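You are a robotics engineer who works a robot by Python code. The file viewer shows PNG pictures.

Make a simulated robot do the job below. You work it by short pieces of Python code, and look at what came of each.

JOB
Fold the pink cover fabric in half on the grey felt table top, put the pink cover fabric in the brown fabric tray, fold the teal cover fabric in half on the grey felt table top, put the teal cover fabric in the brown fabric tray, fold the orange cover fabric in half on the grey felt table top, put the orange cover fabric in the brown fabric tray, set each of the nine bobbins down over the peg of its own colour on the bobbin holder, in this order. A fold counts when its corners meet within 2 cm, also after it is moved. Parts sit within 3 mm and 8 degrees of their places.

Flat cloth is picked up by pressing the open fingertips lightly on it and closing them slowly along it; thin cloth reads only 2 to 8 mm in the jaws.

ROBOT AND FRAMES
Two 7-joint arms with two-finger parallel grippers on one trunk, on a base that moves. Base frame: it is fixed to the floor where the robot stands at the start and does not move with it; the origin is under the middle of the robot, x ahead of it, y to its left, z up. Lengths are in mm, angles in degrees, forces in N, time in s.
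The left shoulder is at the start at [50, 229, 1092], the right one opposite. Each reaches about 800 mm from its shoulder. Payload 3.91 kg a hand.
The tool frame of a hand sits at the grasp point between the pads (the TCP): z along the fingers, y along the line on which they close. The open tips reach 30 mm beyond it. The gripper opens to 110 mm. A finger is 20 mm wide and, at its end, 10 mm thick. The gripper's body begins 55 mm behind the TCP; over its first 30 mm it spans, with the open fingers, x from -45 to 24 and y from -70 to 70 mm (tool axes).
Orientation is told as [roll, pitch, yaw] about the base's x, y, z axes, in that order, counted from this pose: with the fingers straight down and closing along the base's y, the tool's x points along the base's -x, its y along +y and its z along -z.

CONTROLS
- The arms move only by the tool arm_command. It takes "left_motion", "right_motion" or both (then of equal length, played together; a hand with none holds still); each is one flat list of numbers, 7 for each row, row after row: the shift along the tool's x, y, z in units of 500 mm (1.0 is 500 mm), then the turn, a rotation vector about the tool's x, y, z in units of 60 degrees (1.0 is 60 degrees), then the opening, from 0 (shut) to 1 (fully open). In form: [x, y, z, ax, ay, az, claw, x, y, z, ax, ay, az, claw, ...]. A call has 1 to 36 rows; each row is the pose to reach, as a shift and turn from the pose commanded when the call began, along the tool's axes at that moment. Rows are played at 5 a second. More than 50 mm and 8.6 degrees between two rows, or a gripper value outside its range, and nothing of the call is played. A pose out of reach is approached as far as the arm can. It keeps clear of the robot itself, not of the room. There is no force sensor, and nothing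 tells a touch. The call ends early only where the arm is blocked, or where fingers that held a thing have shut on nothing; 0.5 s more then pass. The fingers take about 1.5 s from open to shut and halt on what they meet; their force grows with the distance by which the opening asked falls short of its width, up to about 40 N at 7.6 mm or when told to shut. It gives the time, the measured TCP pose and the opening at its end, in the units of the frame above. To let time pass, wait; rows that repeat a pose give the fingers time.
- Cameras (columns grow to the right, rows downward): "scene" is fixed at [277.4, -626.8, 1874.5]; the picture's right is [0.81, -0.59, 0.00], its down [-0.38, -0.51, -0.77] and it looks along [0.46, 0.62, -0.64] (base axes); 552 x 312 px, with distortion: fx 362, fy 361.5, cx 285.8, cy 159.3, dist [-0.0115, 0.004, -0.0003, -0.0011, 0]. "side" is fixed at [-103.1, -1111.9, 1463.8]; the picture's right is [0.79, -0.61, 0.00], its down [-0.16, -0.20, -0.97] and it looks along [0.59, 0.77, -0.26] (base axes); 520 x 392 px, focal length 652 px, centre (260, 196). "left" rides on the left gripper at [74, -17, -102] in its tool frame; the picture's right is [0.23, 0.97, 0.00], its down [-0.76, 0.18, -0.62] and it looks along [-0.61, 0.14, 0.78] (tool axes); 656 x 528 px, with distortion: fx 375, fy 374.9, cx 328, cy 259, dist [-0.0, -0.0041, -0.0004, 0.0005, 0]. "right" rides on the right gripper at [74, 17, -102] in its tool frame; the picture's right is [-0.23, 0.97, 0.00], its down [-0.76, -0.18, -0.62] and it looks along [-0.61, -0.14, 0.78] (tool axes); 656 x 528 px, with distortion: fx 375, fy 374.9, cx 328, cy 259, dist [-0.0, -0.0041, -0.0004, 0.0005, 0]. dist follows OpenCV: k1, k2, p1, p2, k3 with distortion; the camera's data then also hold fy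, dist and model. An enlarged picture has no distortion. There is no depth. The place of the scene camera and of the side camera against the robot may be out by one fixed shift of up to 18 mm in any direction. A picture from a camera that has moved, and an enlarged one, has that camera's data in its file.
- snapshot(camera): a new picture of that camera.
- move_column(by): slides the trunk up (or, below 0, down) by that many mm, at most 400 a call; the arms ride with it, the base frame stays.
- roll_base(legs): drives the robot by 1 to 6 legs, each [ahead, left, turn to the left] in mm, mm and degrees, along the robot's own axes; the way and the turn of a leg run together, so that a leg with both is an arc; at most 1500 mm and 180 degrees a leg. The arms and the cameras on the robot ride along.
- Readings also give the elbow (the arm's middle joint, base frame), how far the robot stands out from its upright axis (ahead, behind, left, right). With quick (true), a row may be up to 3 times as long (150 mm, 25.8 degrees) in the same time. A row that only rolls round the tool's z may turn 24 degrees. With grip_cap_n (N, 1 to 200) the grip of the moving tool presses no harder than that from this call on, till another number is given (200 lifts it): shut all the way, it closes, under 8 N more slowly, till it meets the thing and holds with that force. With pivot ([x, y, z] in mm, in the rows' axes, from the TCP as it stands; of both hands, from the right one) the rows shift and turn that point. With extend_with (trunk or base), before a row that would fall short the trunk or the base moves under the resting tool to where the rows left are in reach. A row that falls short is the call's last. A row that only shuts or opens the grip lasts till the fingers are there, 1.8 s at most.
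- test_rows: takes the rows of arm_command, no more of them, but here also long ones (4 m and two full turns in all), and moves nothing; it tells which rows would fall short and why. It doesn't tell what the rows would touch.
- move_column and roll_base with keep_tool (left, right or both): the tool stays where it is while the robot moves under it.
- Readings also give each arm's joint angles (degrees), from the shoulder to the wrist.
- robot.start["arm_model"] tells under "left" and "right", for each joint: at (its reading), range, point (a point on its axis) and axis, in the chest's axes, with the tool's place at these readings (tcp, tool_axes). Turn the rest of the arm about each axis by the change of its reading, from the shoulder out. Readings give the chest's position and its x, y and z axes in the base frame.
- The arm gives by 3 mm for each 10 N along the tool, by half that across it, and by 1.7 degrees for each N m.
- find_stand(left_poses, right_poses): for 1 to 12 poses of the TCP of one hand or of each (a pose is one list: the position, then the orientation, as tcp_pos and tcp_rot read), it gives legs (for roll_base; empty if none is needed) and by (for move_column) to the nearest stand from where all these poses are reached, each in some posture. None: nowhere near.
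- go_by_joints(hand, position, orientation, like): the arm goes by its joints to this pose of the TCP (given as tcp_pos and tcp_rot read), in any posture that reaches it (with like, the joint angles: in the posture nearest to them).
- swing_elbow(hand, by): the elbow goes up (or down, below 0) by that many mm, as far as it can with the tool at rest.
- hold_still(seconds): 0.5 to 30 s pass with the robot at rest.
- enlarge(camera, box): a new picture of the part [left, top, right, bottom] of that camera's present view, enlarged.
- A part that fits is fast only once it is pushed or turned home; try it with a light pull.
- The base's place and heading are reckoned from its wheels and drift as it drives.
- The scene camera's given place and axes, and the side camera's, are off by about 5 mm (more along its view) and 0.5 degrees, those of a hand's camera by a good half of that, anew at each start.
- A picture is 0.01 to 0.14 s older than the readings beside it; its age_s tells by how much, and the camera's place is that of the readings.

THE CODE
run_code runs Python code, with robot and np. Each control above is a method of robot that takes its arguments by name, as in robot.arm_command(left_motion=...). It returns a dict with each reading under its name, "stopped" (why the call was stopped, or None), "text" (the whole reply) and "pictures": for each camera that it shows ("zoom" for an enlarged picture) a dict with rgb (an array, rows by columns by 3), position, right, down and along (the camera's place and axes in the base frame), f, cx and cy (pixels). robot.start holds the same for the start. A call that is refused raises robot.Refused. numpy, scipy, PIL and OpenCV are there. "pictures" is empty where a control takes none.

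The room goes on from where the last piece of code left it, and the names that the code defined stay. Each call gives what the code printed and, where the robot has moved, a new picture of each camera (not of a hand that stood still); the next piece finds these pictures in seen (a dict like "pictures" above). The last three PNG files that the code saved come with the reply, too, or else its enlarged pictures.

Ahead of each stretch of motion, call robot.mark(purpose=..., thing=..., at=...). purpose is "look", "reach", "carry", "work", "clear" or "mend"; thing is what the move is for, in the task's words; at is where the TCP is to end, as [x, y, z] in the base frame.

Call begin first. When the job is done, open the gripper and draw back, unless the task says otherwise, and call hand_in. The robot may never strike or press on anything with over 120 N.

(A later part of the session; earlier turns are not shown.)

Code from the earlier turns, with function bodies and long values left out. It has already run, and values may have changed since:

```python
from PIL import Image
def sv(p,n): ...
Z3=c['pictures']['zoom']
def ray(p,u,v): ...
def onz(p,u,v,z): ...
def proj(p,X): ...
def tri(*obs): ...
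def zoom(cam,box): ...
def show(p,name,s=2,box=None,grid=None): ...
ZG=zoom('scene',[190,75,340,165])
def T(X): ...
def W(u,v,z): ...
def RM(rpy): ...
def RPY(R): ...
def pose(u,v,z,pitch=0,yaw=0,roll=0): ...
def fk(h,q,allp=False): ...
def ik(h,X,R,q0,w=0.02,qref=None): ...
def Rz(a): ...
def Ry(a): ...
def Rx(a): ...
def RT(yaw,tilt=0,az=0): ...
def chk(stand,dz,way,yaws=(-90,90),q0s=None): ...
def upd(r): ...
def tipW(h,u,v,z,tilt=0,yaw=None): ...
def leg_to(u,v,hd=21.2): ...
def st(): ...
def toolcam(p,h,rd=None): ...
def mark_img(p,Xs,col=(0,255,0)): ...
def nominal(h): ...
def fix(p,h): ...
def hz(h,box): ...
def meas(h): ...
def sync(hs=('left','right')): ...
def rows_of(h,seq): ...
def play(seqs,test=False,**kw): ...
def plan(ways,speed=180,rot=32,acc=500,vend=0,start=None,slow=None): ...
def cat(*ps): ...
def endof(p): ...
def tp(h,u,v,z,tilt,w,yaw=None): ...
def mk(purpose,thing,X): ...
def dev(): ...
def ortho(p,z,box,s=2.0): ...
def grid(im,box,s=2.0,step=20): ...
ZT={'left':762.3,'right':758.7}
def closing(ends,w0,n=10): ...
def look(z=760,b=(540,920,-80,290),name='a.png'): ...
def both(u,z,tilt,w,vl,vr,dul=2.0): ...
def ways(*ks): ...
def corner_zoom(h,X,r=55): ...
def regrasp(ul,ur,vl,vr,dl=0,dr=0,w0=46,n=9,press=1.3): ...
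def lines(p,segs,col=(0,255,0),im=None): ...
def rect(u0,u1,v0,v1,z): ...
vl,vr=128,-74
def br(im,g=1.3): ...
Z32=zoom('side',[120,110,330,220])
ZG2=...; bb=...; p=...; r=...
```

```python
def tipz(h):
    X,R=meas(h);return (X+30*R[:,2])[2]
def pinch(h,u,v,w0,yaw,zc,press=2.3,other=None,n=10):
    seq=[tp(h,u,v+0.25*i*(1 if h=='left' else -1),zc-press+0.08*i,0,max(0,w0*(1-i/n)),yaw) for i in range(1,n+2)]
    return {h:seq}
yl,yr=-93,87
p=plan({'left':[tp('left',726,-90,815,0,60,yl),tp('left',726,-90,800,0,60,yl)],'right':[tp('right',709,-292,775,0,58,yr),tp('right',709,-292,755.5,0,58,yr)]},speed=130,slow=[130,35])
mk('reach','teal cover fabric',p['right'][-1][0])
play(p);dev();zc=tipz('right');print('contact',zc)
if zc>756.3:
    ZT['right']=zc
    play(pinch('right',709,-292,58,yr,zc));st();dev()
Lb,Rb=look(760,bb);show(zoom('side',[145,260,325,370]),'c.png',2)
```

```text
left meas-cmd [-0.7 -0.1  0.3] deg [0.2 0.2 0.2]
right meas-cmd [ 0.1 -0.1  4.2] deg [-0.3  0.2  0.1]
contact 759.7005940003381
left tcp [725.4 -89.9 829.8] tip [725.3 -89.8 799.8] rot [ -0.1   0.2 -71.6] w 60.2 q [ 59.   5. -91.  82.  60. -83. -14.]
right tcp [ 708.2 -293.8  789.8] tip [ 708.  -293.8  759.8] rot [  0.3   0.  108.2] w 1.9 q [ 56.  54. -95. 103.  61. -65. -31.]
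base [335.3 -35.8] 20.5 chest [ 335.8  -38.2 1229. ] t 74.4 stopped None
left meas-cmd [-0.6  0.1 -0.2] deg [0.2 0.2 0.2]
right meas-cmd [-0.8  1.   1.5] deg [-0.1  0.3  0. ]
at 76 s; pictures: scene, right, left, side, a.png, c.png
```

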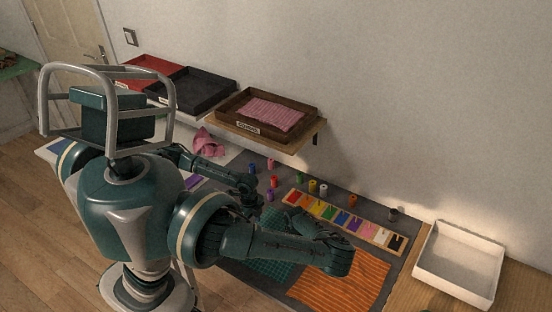

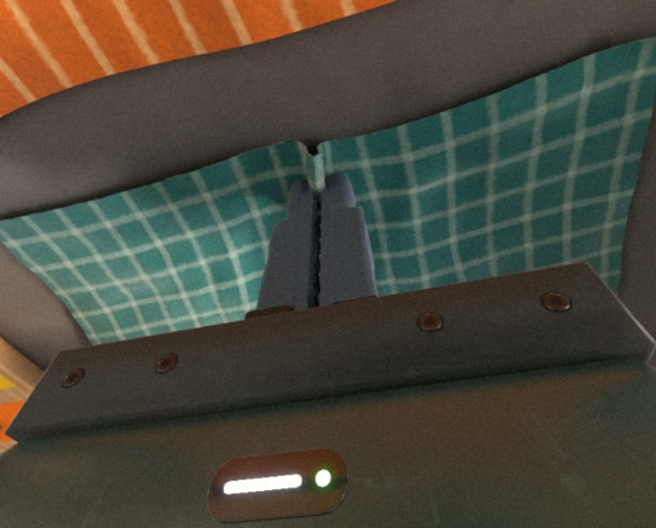

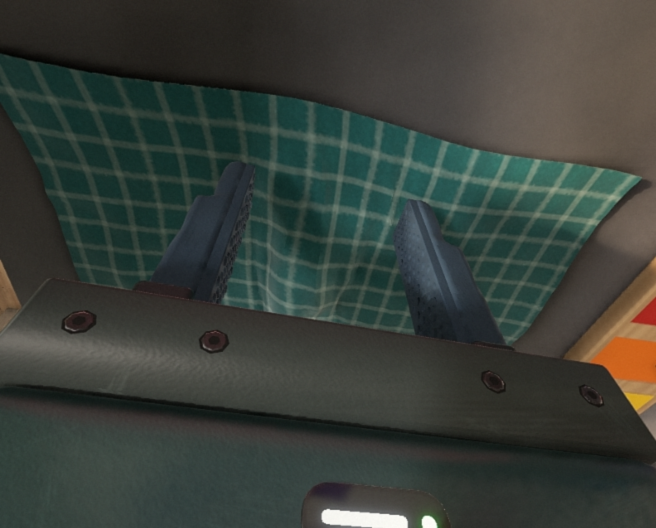

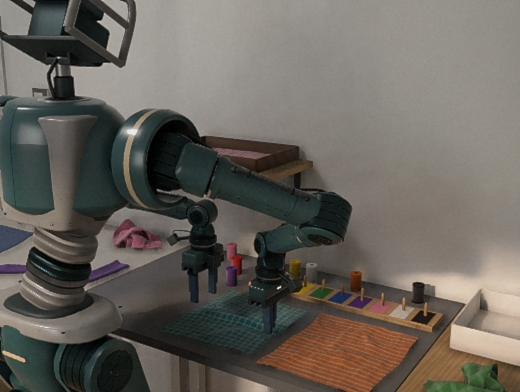

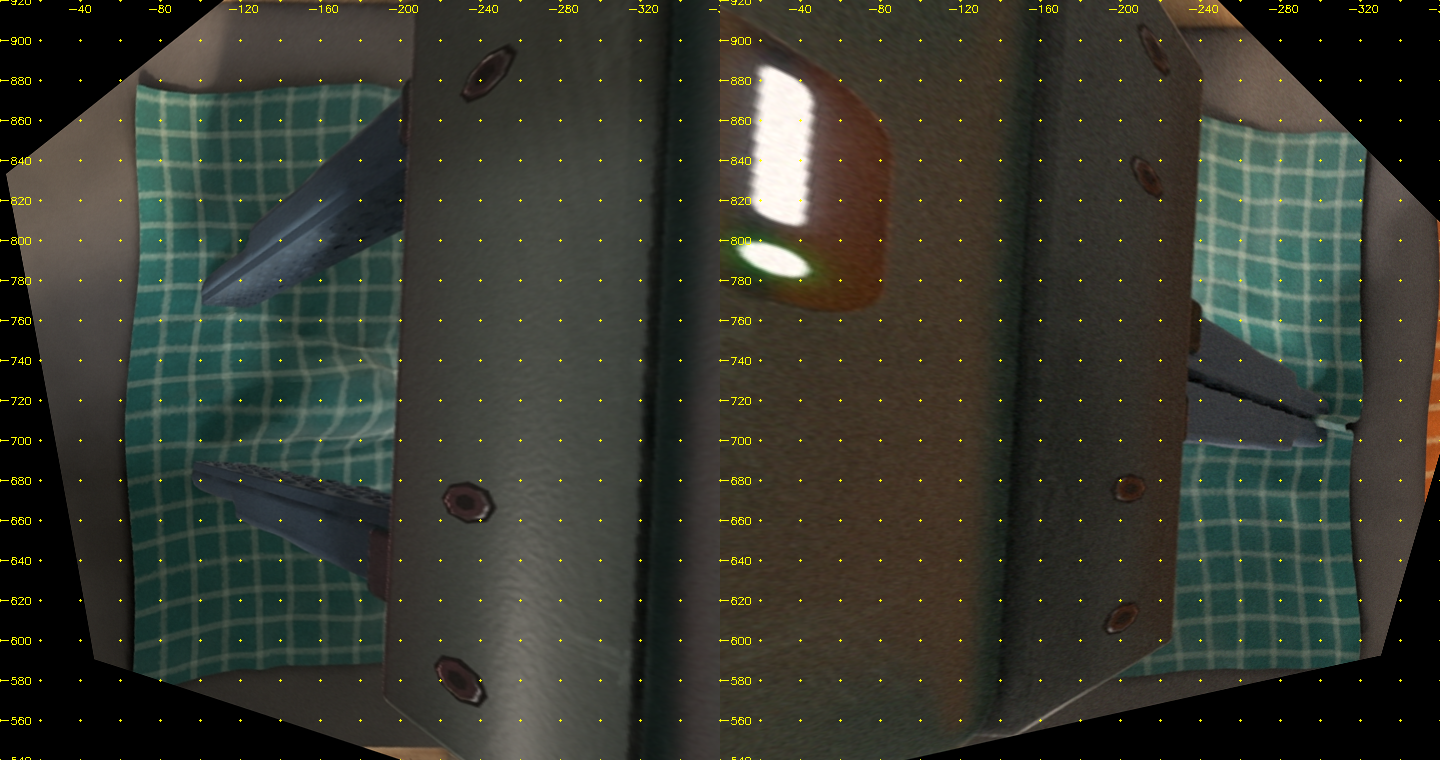

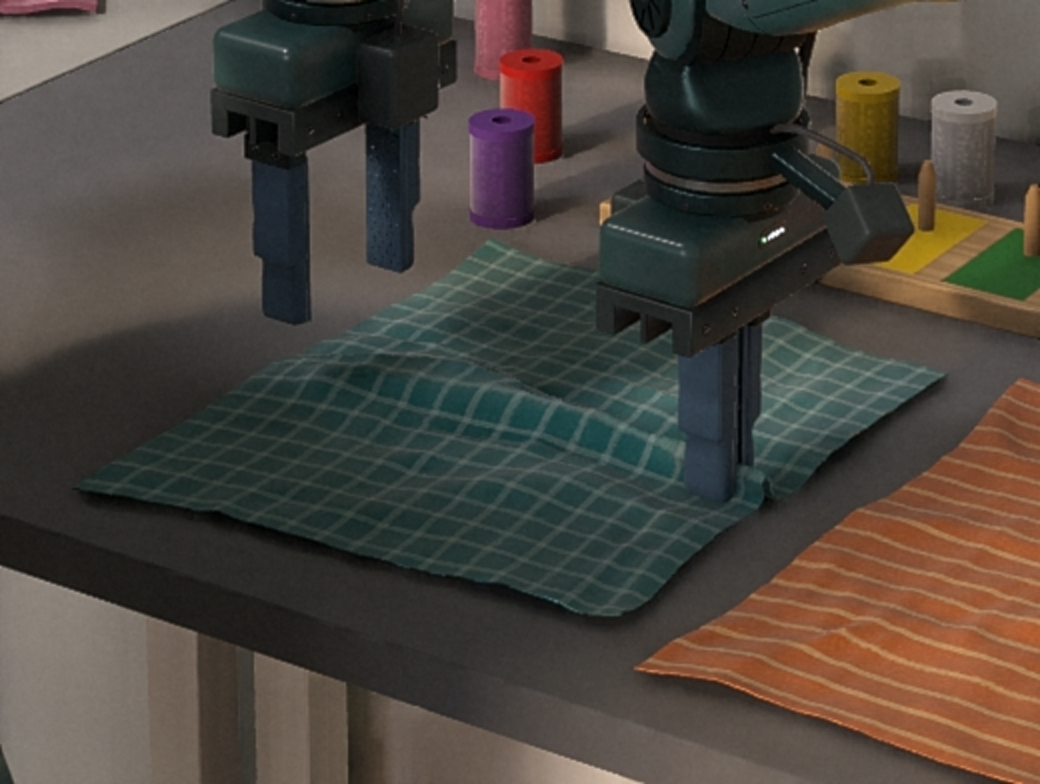

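```python
p=plan({'left':[tp('left',731,-92,775,0,60,yl),tp('left',731,-92,759,0,60,yl)],'right':[tp('right',709,-294,771,0,0,yr),tp('right',709,-294,774,0,0,yr)]},speed=70,slow=[70,35])
mk('reach','teal cover fabric',p['left'][-1][0])
play(p);dev();zc=tipz('left');print('contact',zc)
if zc>759.8:
    ZT['left']=zc
    play(pinch('left',731,-92,60,yl,zc));st();dev()
Lb,Rb=look(760,bb);show(zoom('side',[145,260,325,370]),'c.png',2)
```

```text
left meas-cmd [ 0.1 -0.2  2.5] deg [ 0.3 -0.   0.2]
right meas-cmd [-0.4  0.5  0.4] deg [-0.   0.1  0.1]
contact 761.5004569245522
left tcp [731.  -91.1 791.4] tip [731.1 -91.2 761.4] rot [  0.1  -0.1 -72. ] w 1.9 q [ 56.   4. -92.  75.  58. -78. -17.]
right tcp [ 708.8 -293.8  803.9] tip [ 708.8 -293.8  773.9] rot [  0.1   0.  108.3] w 1.6 q [ 57.  55. -94. 105.  62. -66. -30.]
base [335.3 -35.8] 20.5 chest [ 335.9  -38.5 1229. ] t 82.6 stopped None
left meas-cmd [ 0.  -1.9  1.3] deg [-0.1 -0.1 -0.2]
right meas-cmd [-0.2  0.2 -0.1] deg [-0.   0.1  0.1]
at 83 s; pictures: scene, right, left, side, a.png, c.png
```

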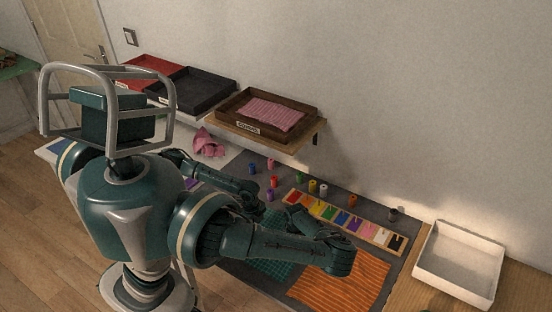

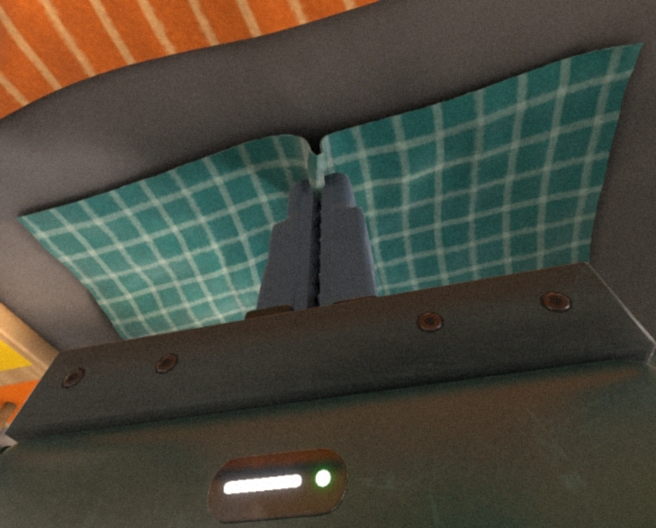

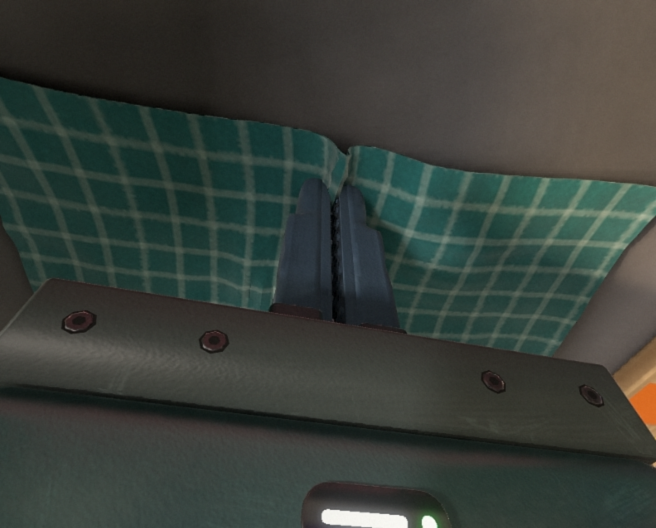

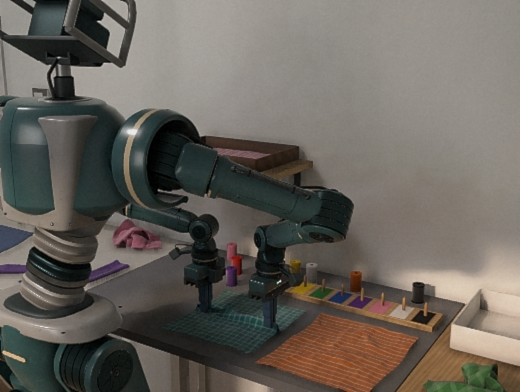

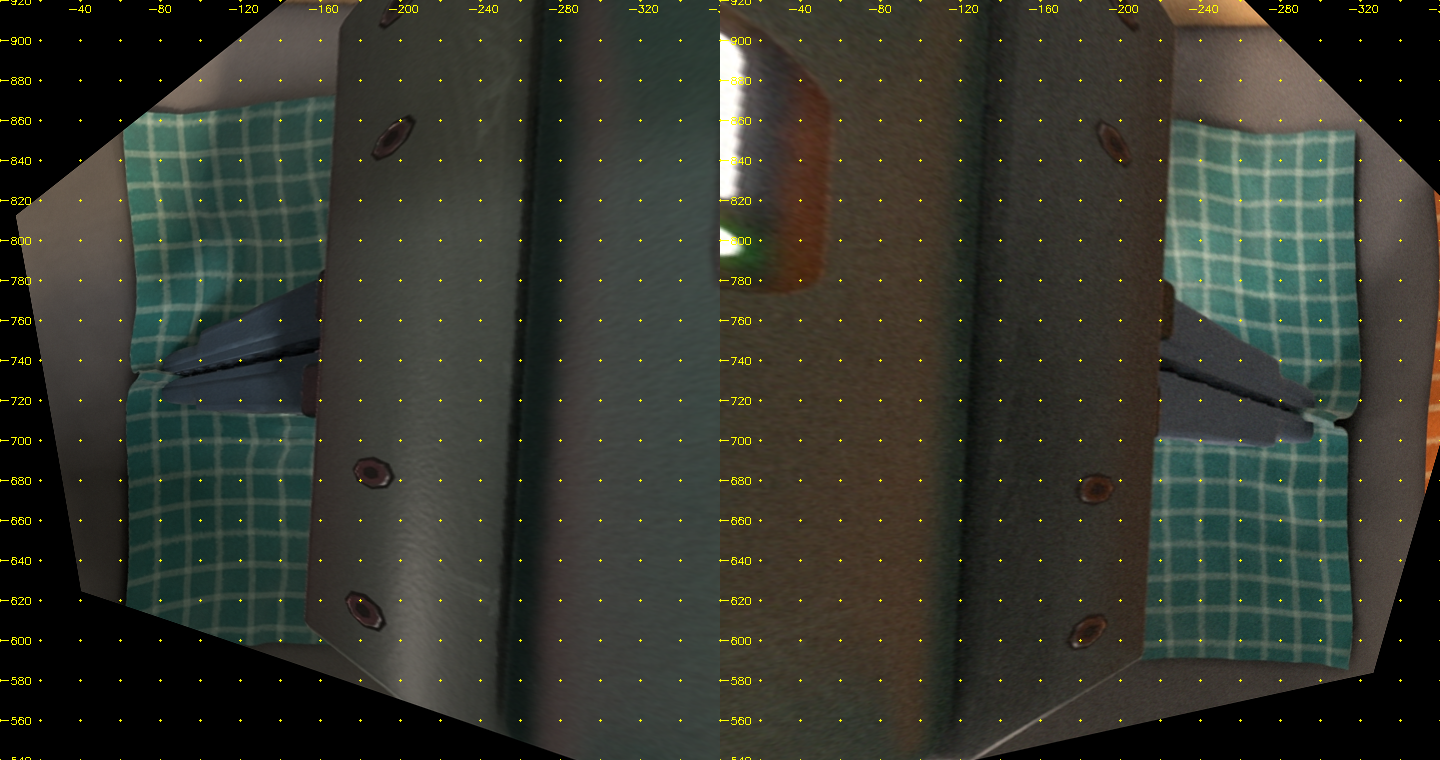

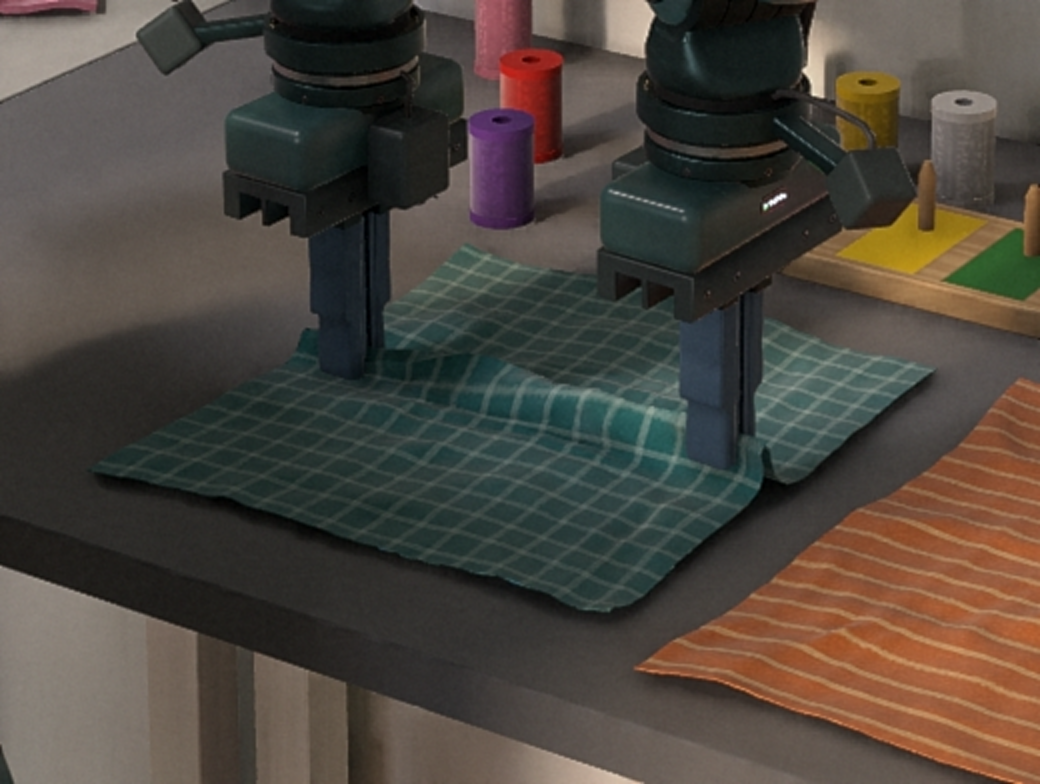

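```python
vl,vr=-78,-283
k0={'left':tp('left',731,-89,800,0,0,yl),'right':tp('right',711,-293,800,0,0,yr)}
p=plan(ways(k0,both(738,878,10,0,-83,-288,6),both(790,922,24,0,vl,vr,3),both(812,922,28,0,vl,vr,3)),speed=120)
p2=plan(ways(both(797,900,28,0,vl,vr,3),both(765,874,27,0,vl,vr,3),both(710,821,20,0,vl,vr,3),both(668,780,7,0,vl,vr,3),both(655,766,0,0,vl,vr,3)),speed=90,start=endof(p))
p=cat(p,p2);print(len(p['left']))
r=play(p,test=True)
if 'every row' in r['text']:
    mk('work','teal cover fabric',p['left'][-1][0])
    play(p);st();dev()
    Lb,Rb=look(760,bb);show(zoom('side',[145,260,325,370]),'c.png',2)
```

```text
23
every row is in reach
left tcp [658.2 -78.9 799.9] tip [658.3 -79.  769.9] rot [  0.1  -0.2 -68.8] w 1.9 q [ 54.   9. -95.  93.  53. -82.  -1.]
right tcp [ 652.5 -282.9  796.7] tip [ 652.4 -282.8  766.7] rot [  0.1  -0.1 111.2] w 1.6 q [ 55.  58. -98. 115.  54. -66. -24.]
base [335.4 -35.7] 20.5 chest [ 336.   -38.3 1228.1] t 87.7 stopped None
left meas-cmd [ 0.2 -0.9  2.4] deg [-0.2 -0.2  0. ]
right meas-cmd [0.5 0.1 1. ] deg [0.1 0.1 0. ]
at 88 s; pictures: scene, right, left, side, a.png, c.png
```

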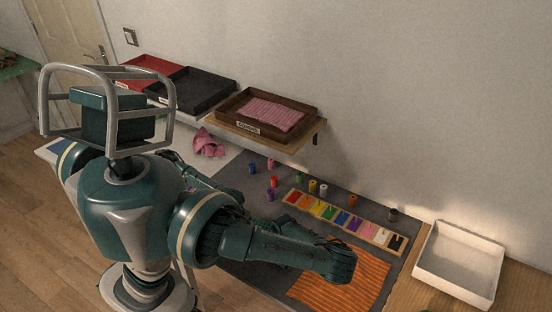

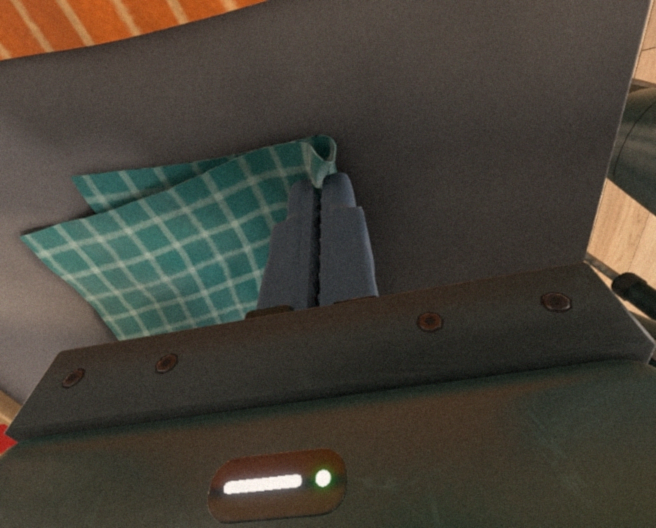

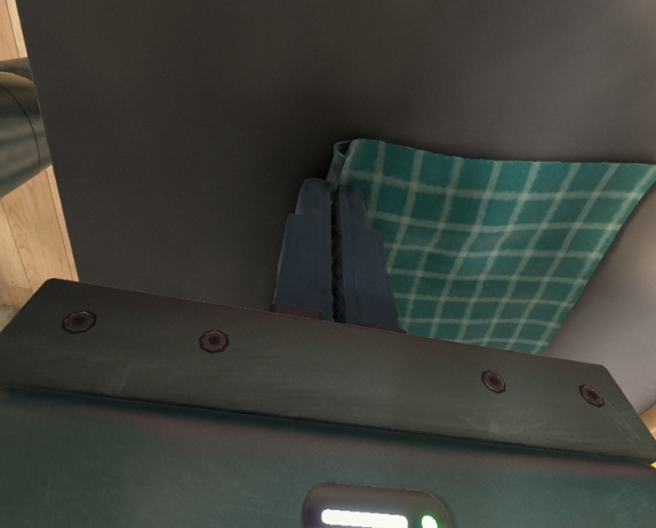

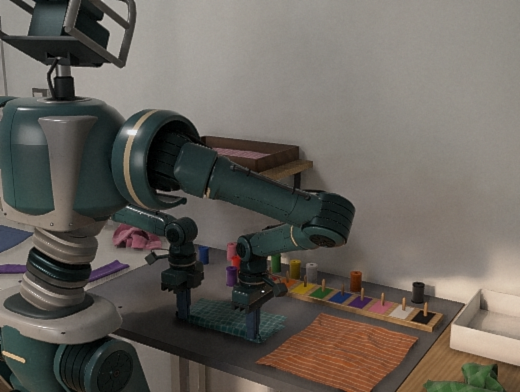

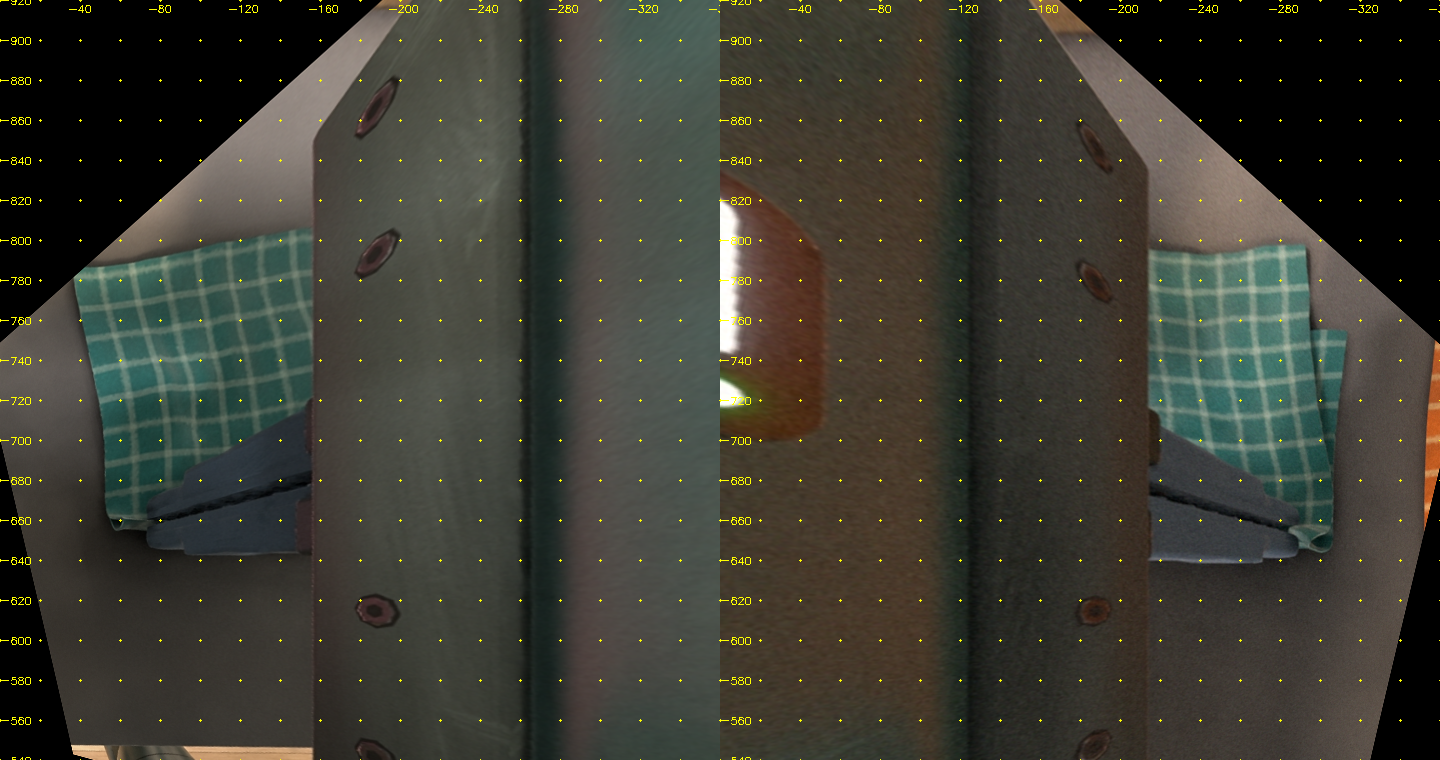

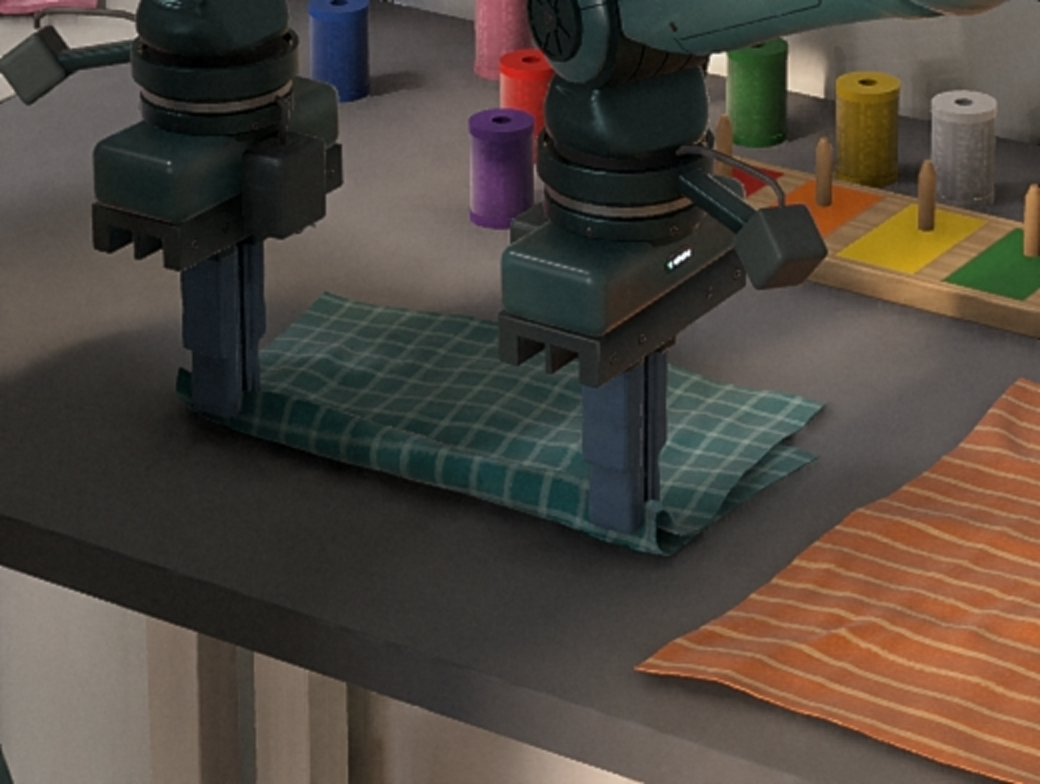

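```python
p=plan({'left':[tp('left',655,-79,772,0,30),tp('left',650,-79,782,0,70)],'right':[tp('right',650,-283,770,0,35),tp('right',648,-280,780,0,84)]},speed=50)
mk('work','teal cover fabric',p['right'][-1][0])
play(p);st();dev()
Lb,Rb=look(760,bb);show(zoom('side',[145,270,305,370]),'c.png',2)
```

```text
left tcp [650.3 -78.4 811.4] tip [650.2 -78.5 781.4] rot [ -0.1  -0.2 -68.8] w 69.7 q [ 55.   9. -96.  96.  54. -83.   1.]
right tcp [ 647.7 -280.8  810.3] tip [ 647.6 -280.8  780.3] rot [  0.1  -0.1 111.1] w 84.2 q [ 55.  59. -97. 118.  55. -67. -23.]
base [335.3 -35.8] 20.5 chest [ 336.4  -38.4 1228.3] t 89.6 stopped None
left meas-cmd [ 0.3  0.6 -0.6] deg [-0.2  0.  -0. ]
right meas-cmd [-0.3 -0.8  0.3] deg [ 0.1  0.1 -0.1]
at 90 s; pictures: scene, right, left, side, a.png, c.png
```

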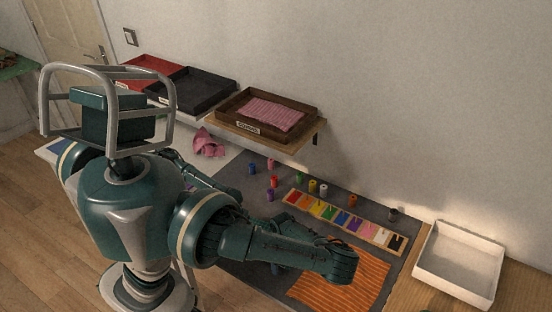

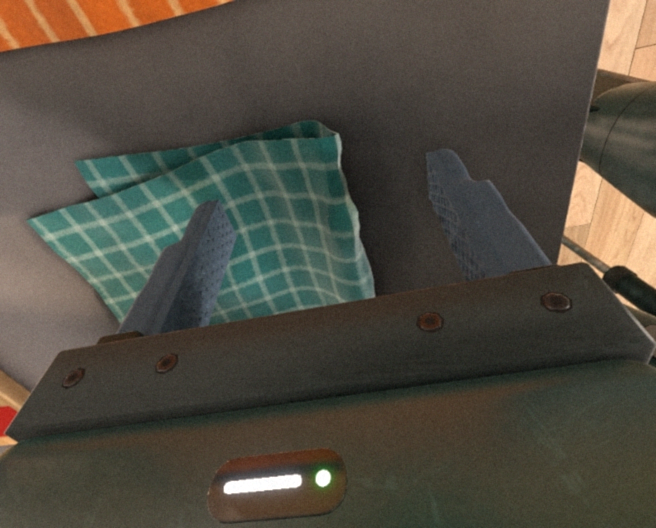

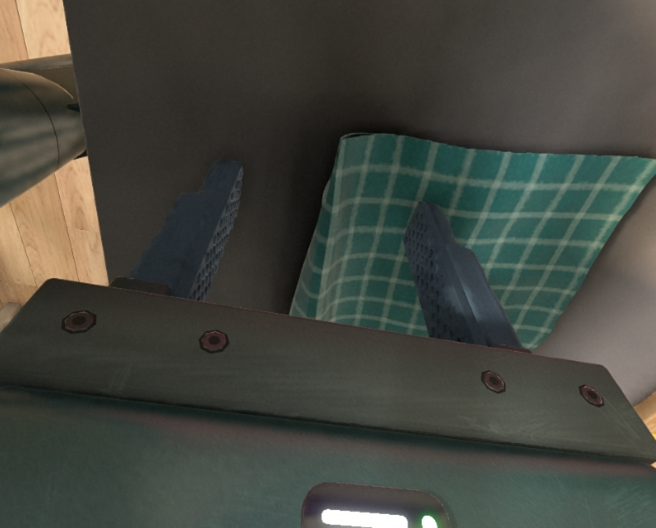

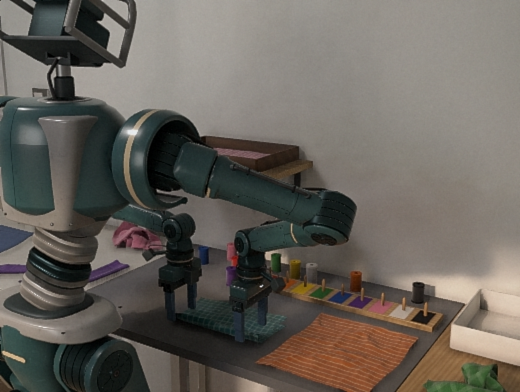

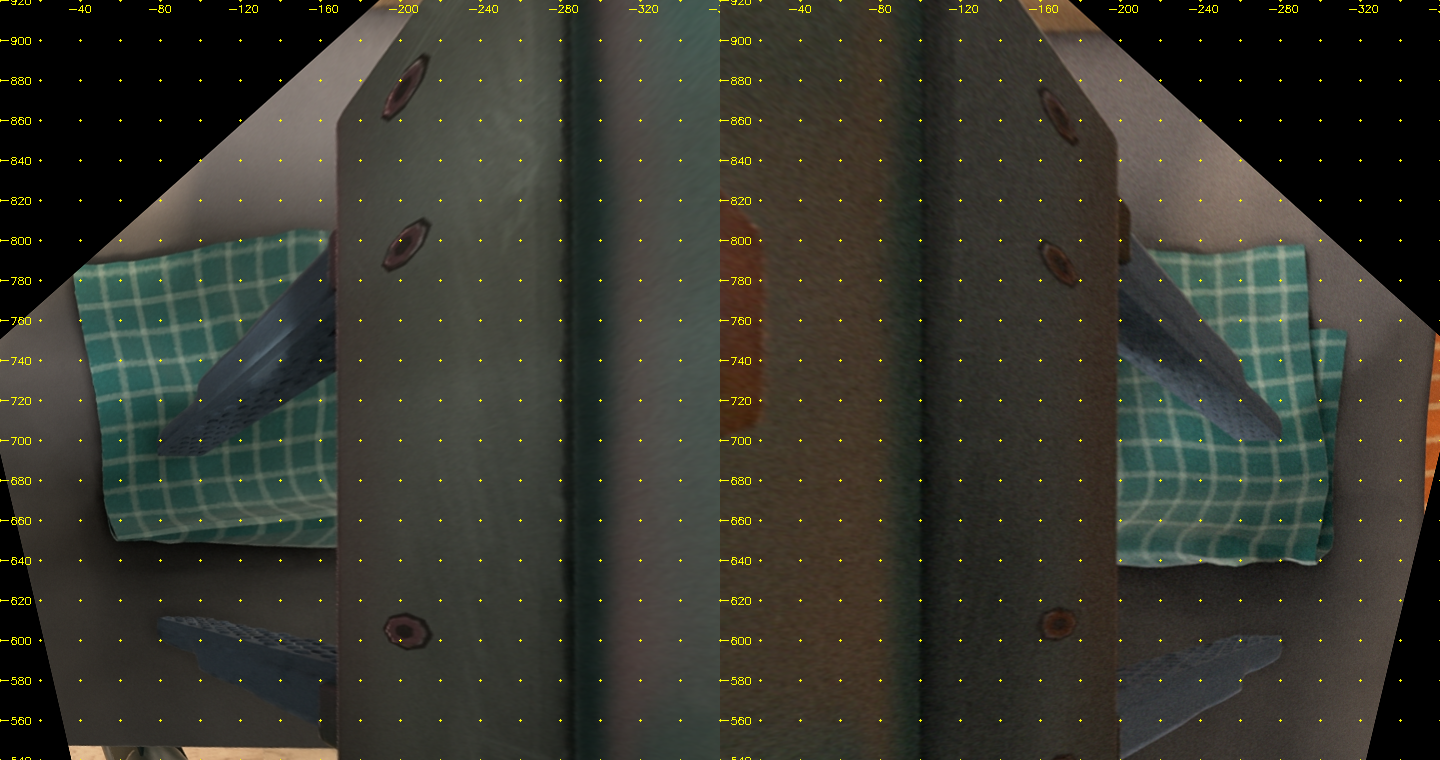

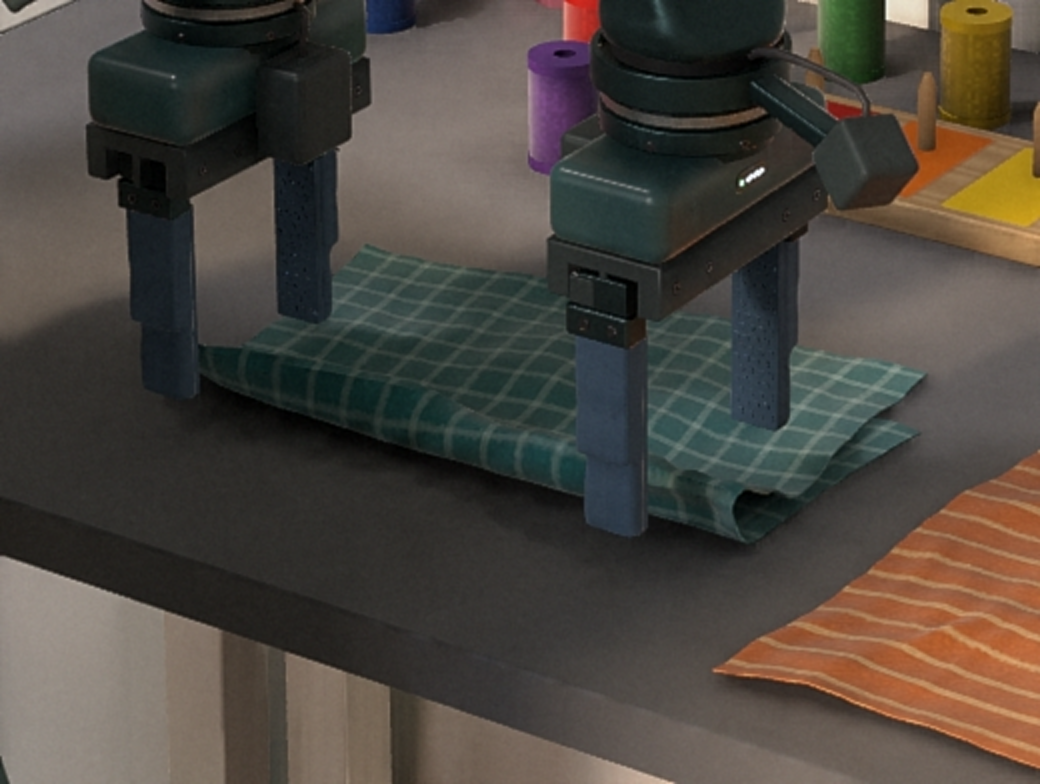

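```python
zl,zr=ZT['left']-0.3,ZT['right']-0.3
p=plan({'left':[tp('left',650,-79,zl+3,0,70),tp('left',649.5,-79,zl,0,70),tp('left',644,-79,zl,0,70)],'right':[tp('right',648,-280,zr+3,0,84),tp('right',646,-280,zr,0,84),tp('right',606,-279,zr,0,84)]},speed=45,slow=[45,25,32])
print(len(p['left']))
r=play(p,test=True)
if 'every row' in r['text']:
    mk('work','teal cover fabric',p['right'][-1][0])
    play(p);st();dev()
    Lb,Rb=look(760,bb);show(zoom('side',[145,270,305,370]),'c.png',2)
```

```text
10
every row is in reach
left tcp [644.8 -78.9 791.6] tip [644.9 -79.  761.6] rot [  0.2  -0.2 -68.8] w 69.7 q [ 53.   9. -97.  94.  52. -81.   1.]
right tcp [ 605.9 -279.3  790.2] tip [ 605.9 -279.3  760.2] rot [  0.   -0.1 111.2] w 84.2 q [  52.   61. -102.  122.   47.  -65.  -17.]
base [335.4 -35.8] 20.5 chest [ 336.1  -38.2 1226.9] t 92.0 stopped None
left meas-cmd [0.8 0.1 0.4] deg [-0.1 -0.3  0. ]
right meas-cmd [-0.1 -0.3  0.8] deg [0.1 0.  0. ]
at 92 s; pictures: scene, right, left, side, a.png, c.png
```

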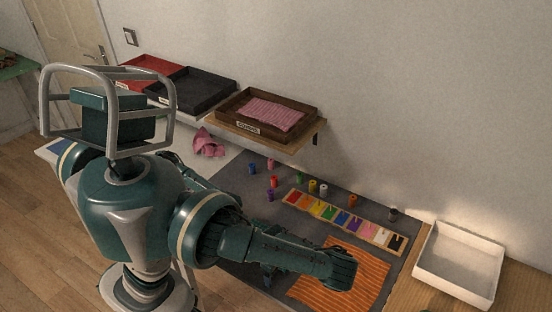

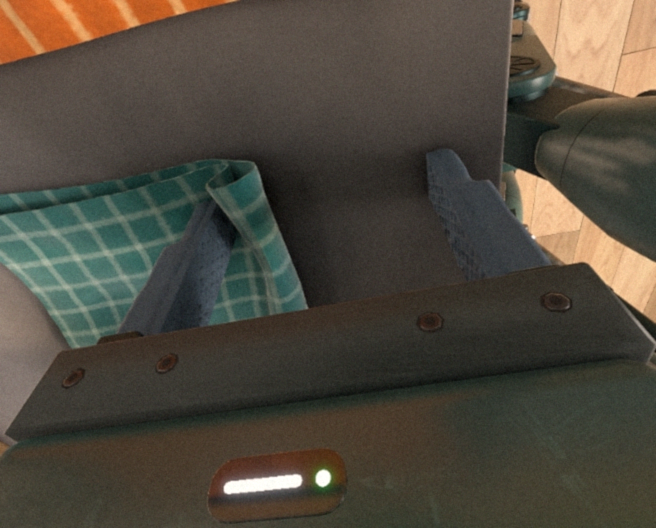

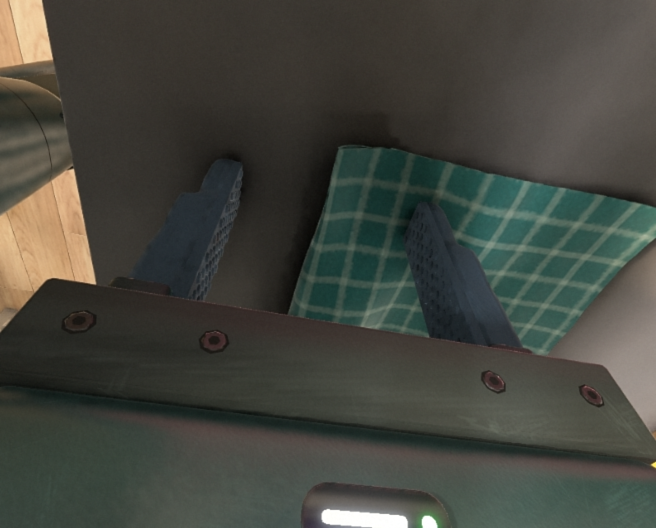

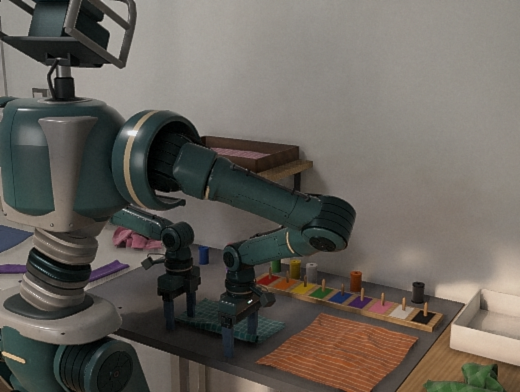

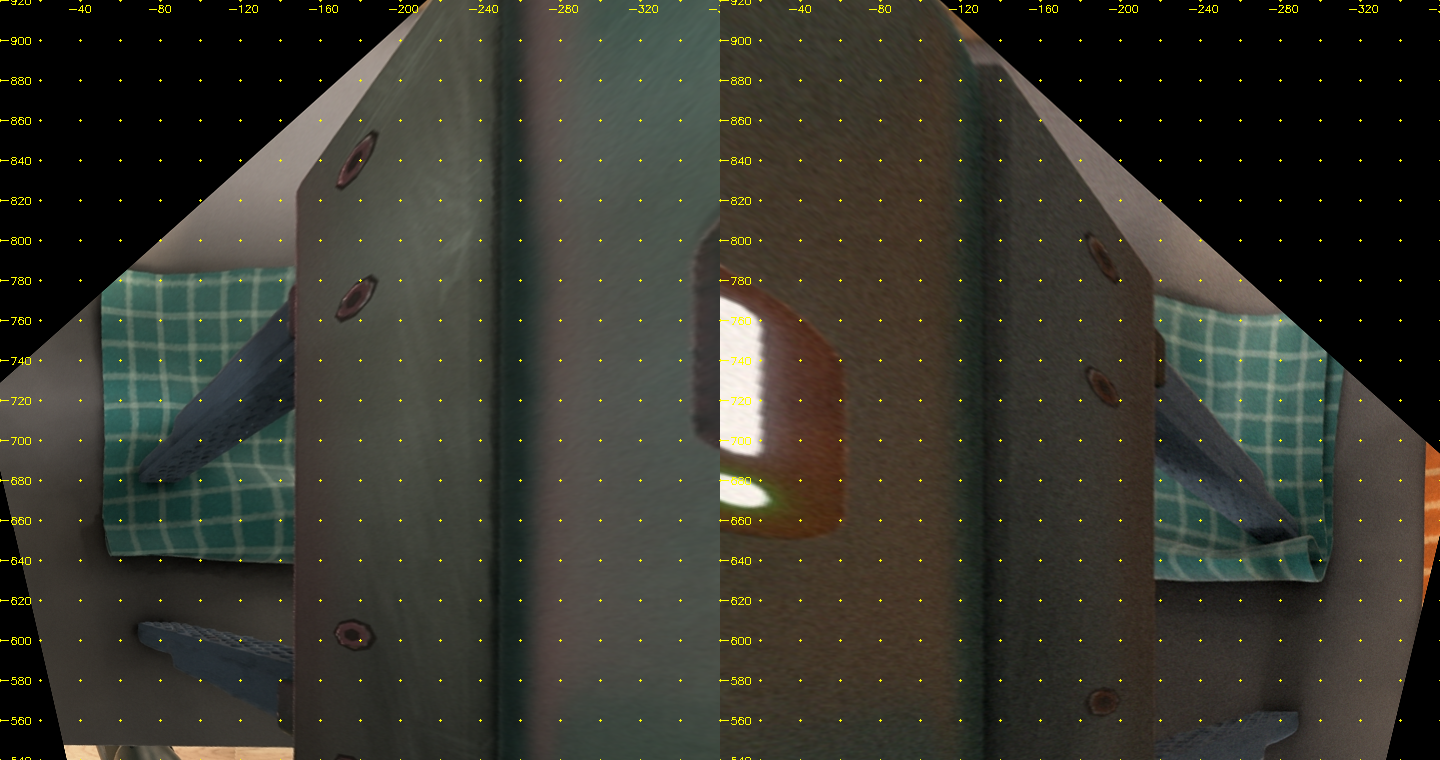

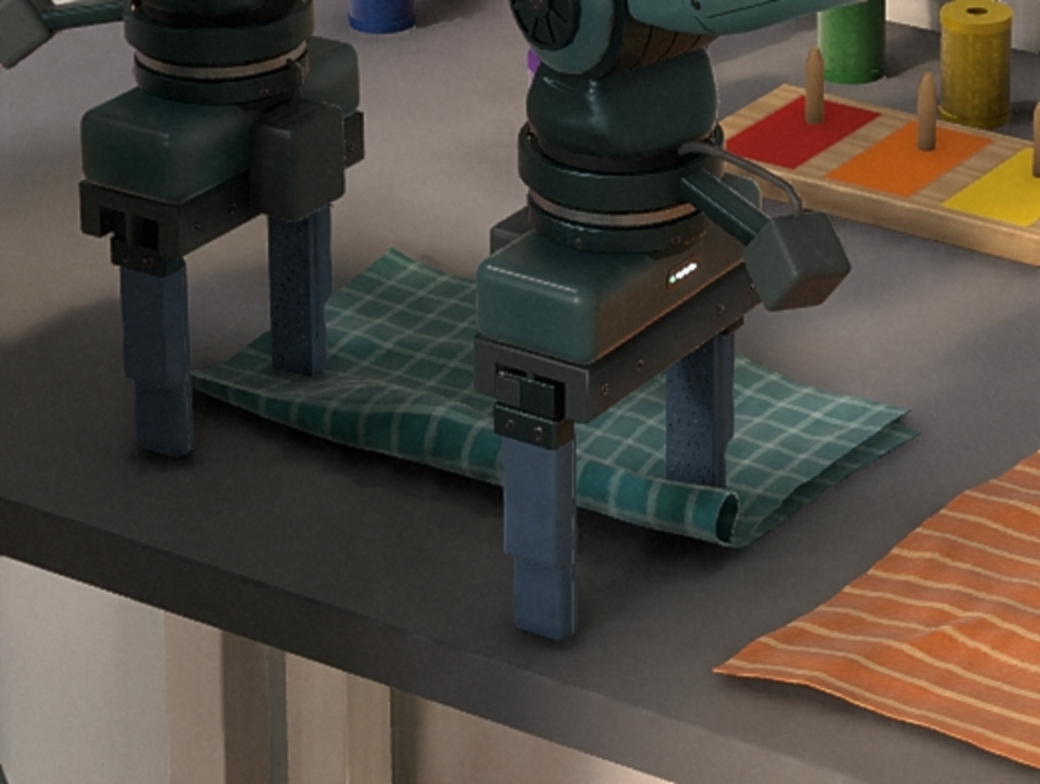

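```python
p=plan({'left':[tp('left',643,-79,zl,0,70),tp('left',643,-79,780,0,66),tp('left',643,-79,806,0,50)],'right':[tp('right',600,-280,zr,0,84),tp('right',603,-281,780,0,80),tp('right',622,-283,804,0,50)]},speed=70,slow=[25,50,80])
mk('clear','teal cover fabric',p['right'][-1][0])
play(p);st();dev()
Lb,Rb=look(760,bb);show(zoom('side',[145,270,305,370]),'c.png',2)
c1=corner_zoom('left',W(783,-52,762),55);c2=corner_zoom('right',W(755,-308,760),55)
Image.fromarray(br(np.hstack([c1['rgb'],c2['rgb']]))).save('b.png')
```

```text
left tcp [643.3 -79.1 835.9] tip [643.3 -79.  805.9] rot [  0.    0.1 -68.8] w 49.7 q [ 56.   9. -94. 100.  55. -87.   3.]
right tcp [ 622.  -283.   834.2] tip [ 622.  -282.9  804.2] rot [  0.   -0.1 111.1] w 50.5 q [ 57.  64. -98. 126.  54. -70. -20.]
base [335.3 -35.8] 20.5 chest [ 336.1  -38.2 1227. ] t 93.6 stopped None
left meas-cmd [ 0.3 -0.1 -0.1] deg [ 0.1  0.  -0. ]
right meas-cmd [-0.   0.   0.2] deg [ 0.1  0.  -0.1]
at 94 s; pictures: scene, right, left, side, a.png, c.png, b.png
```

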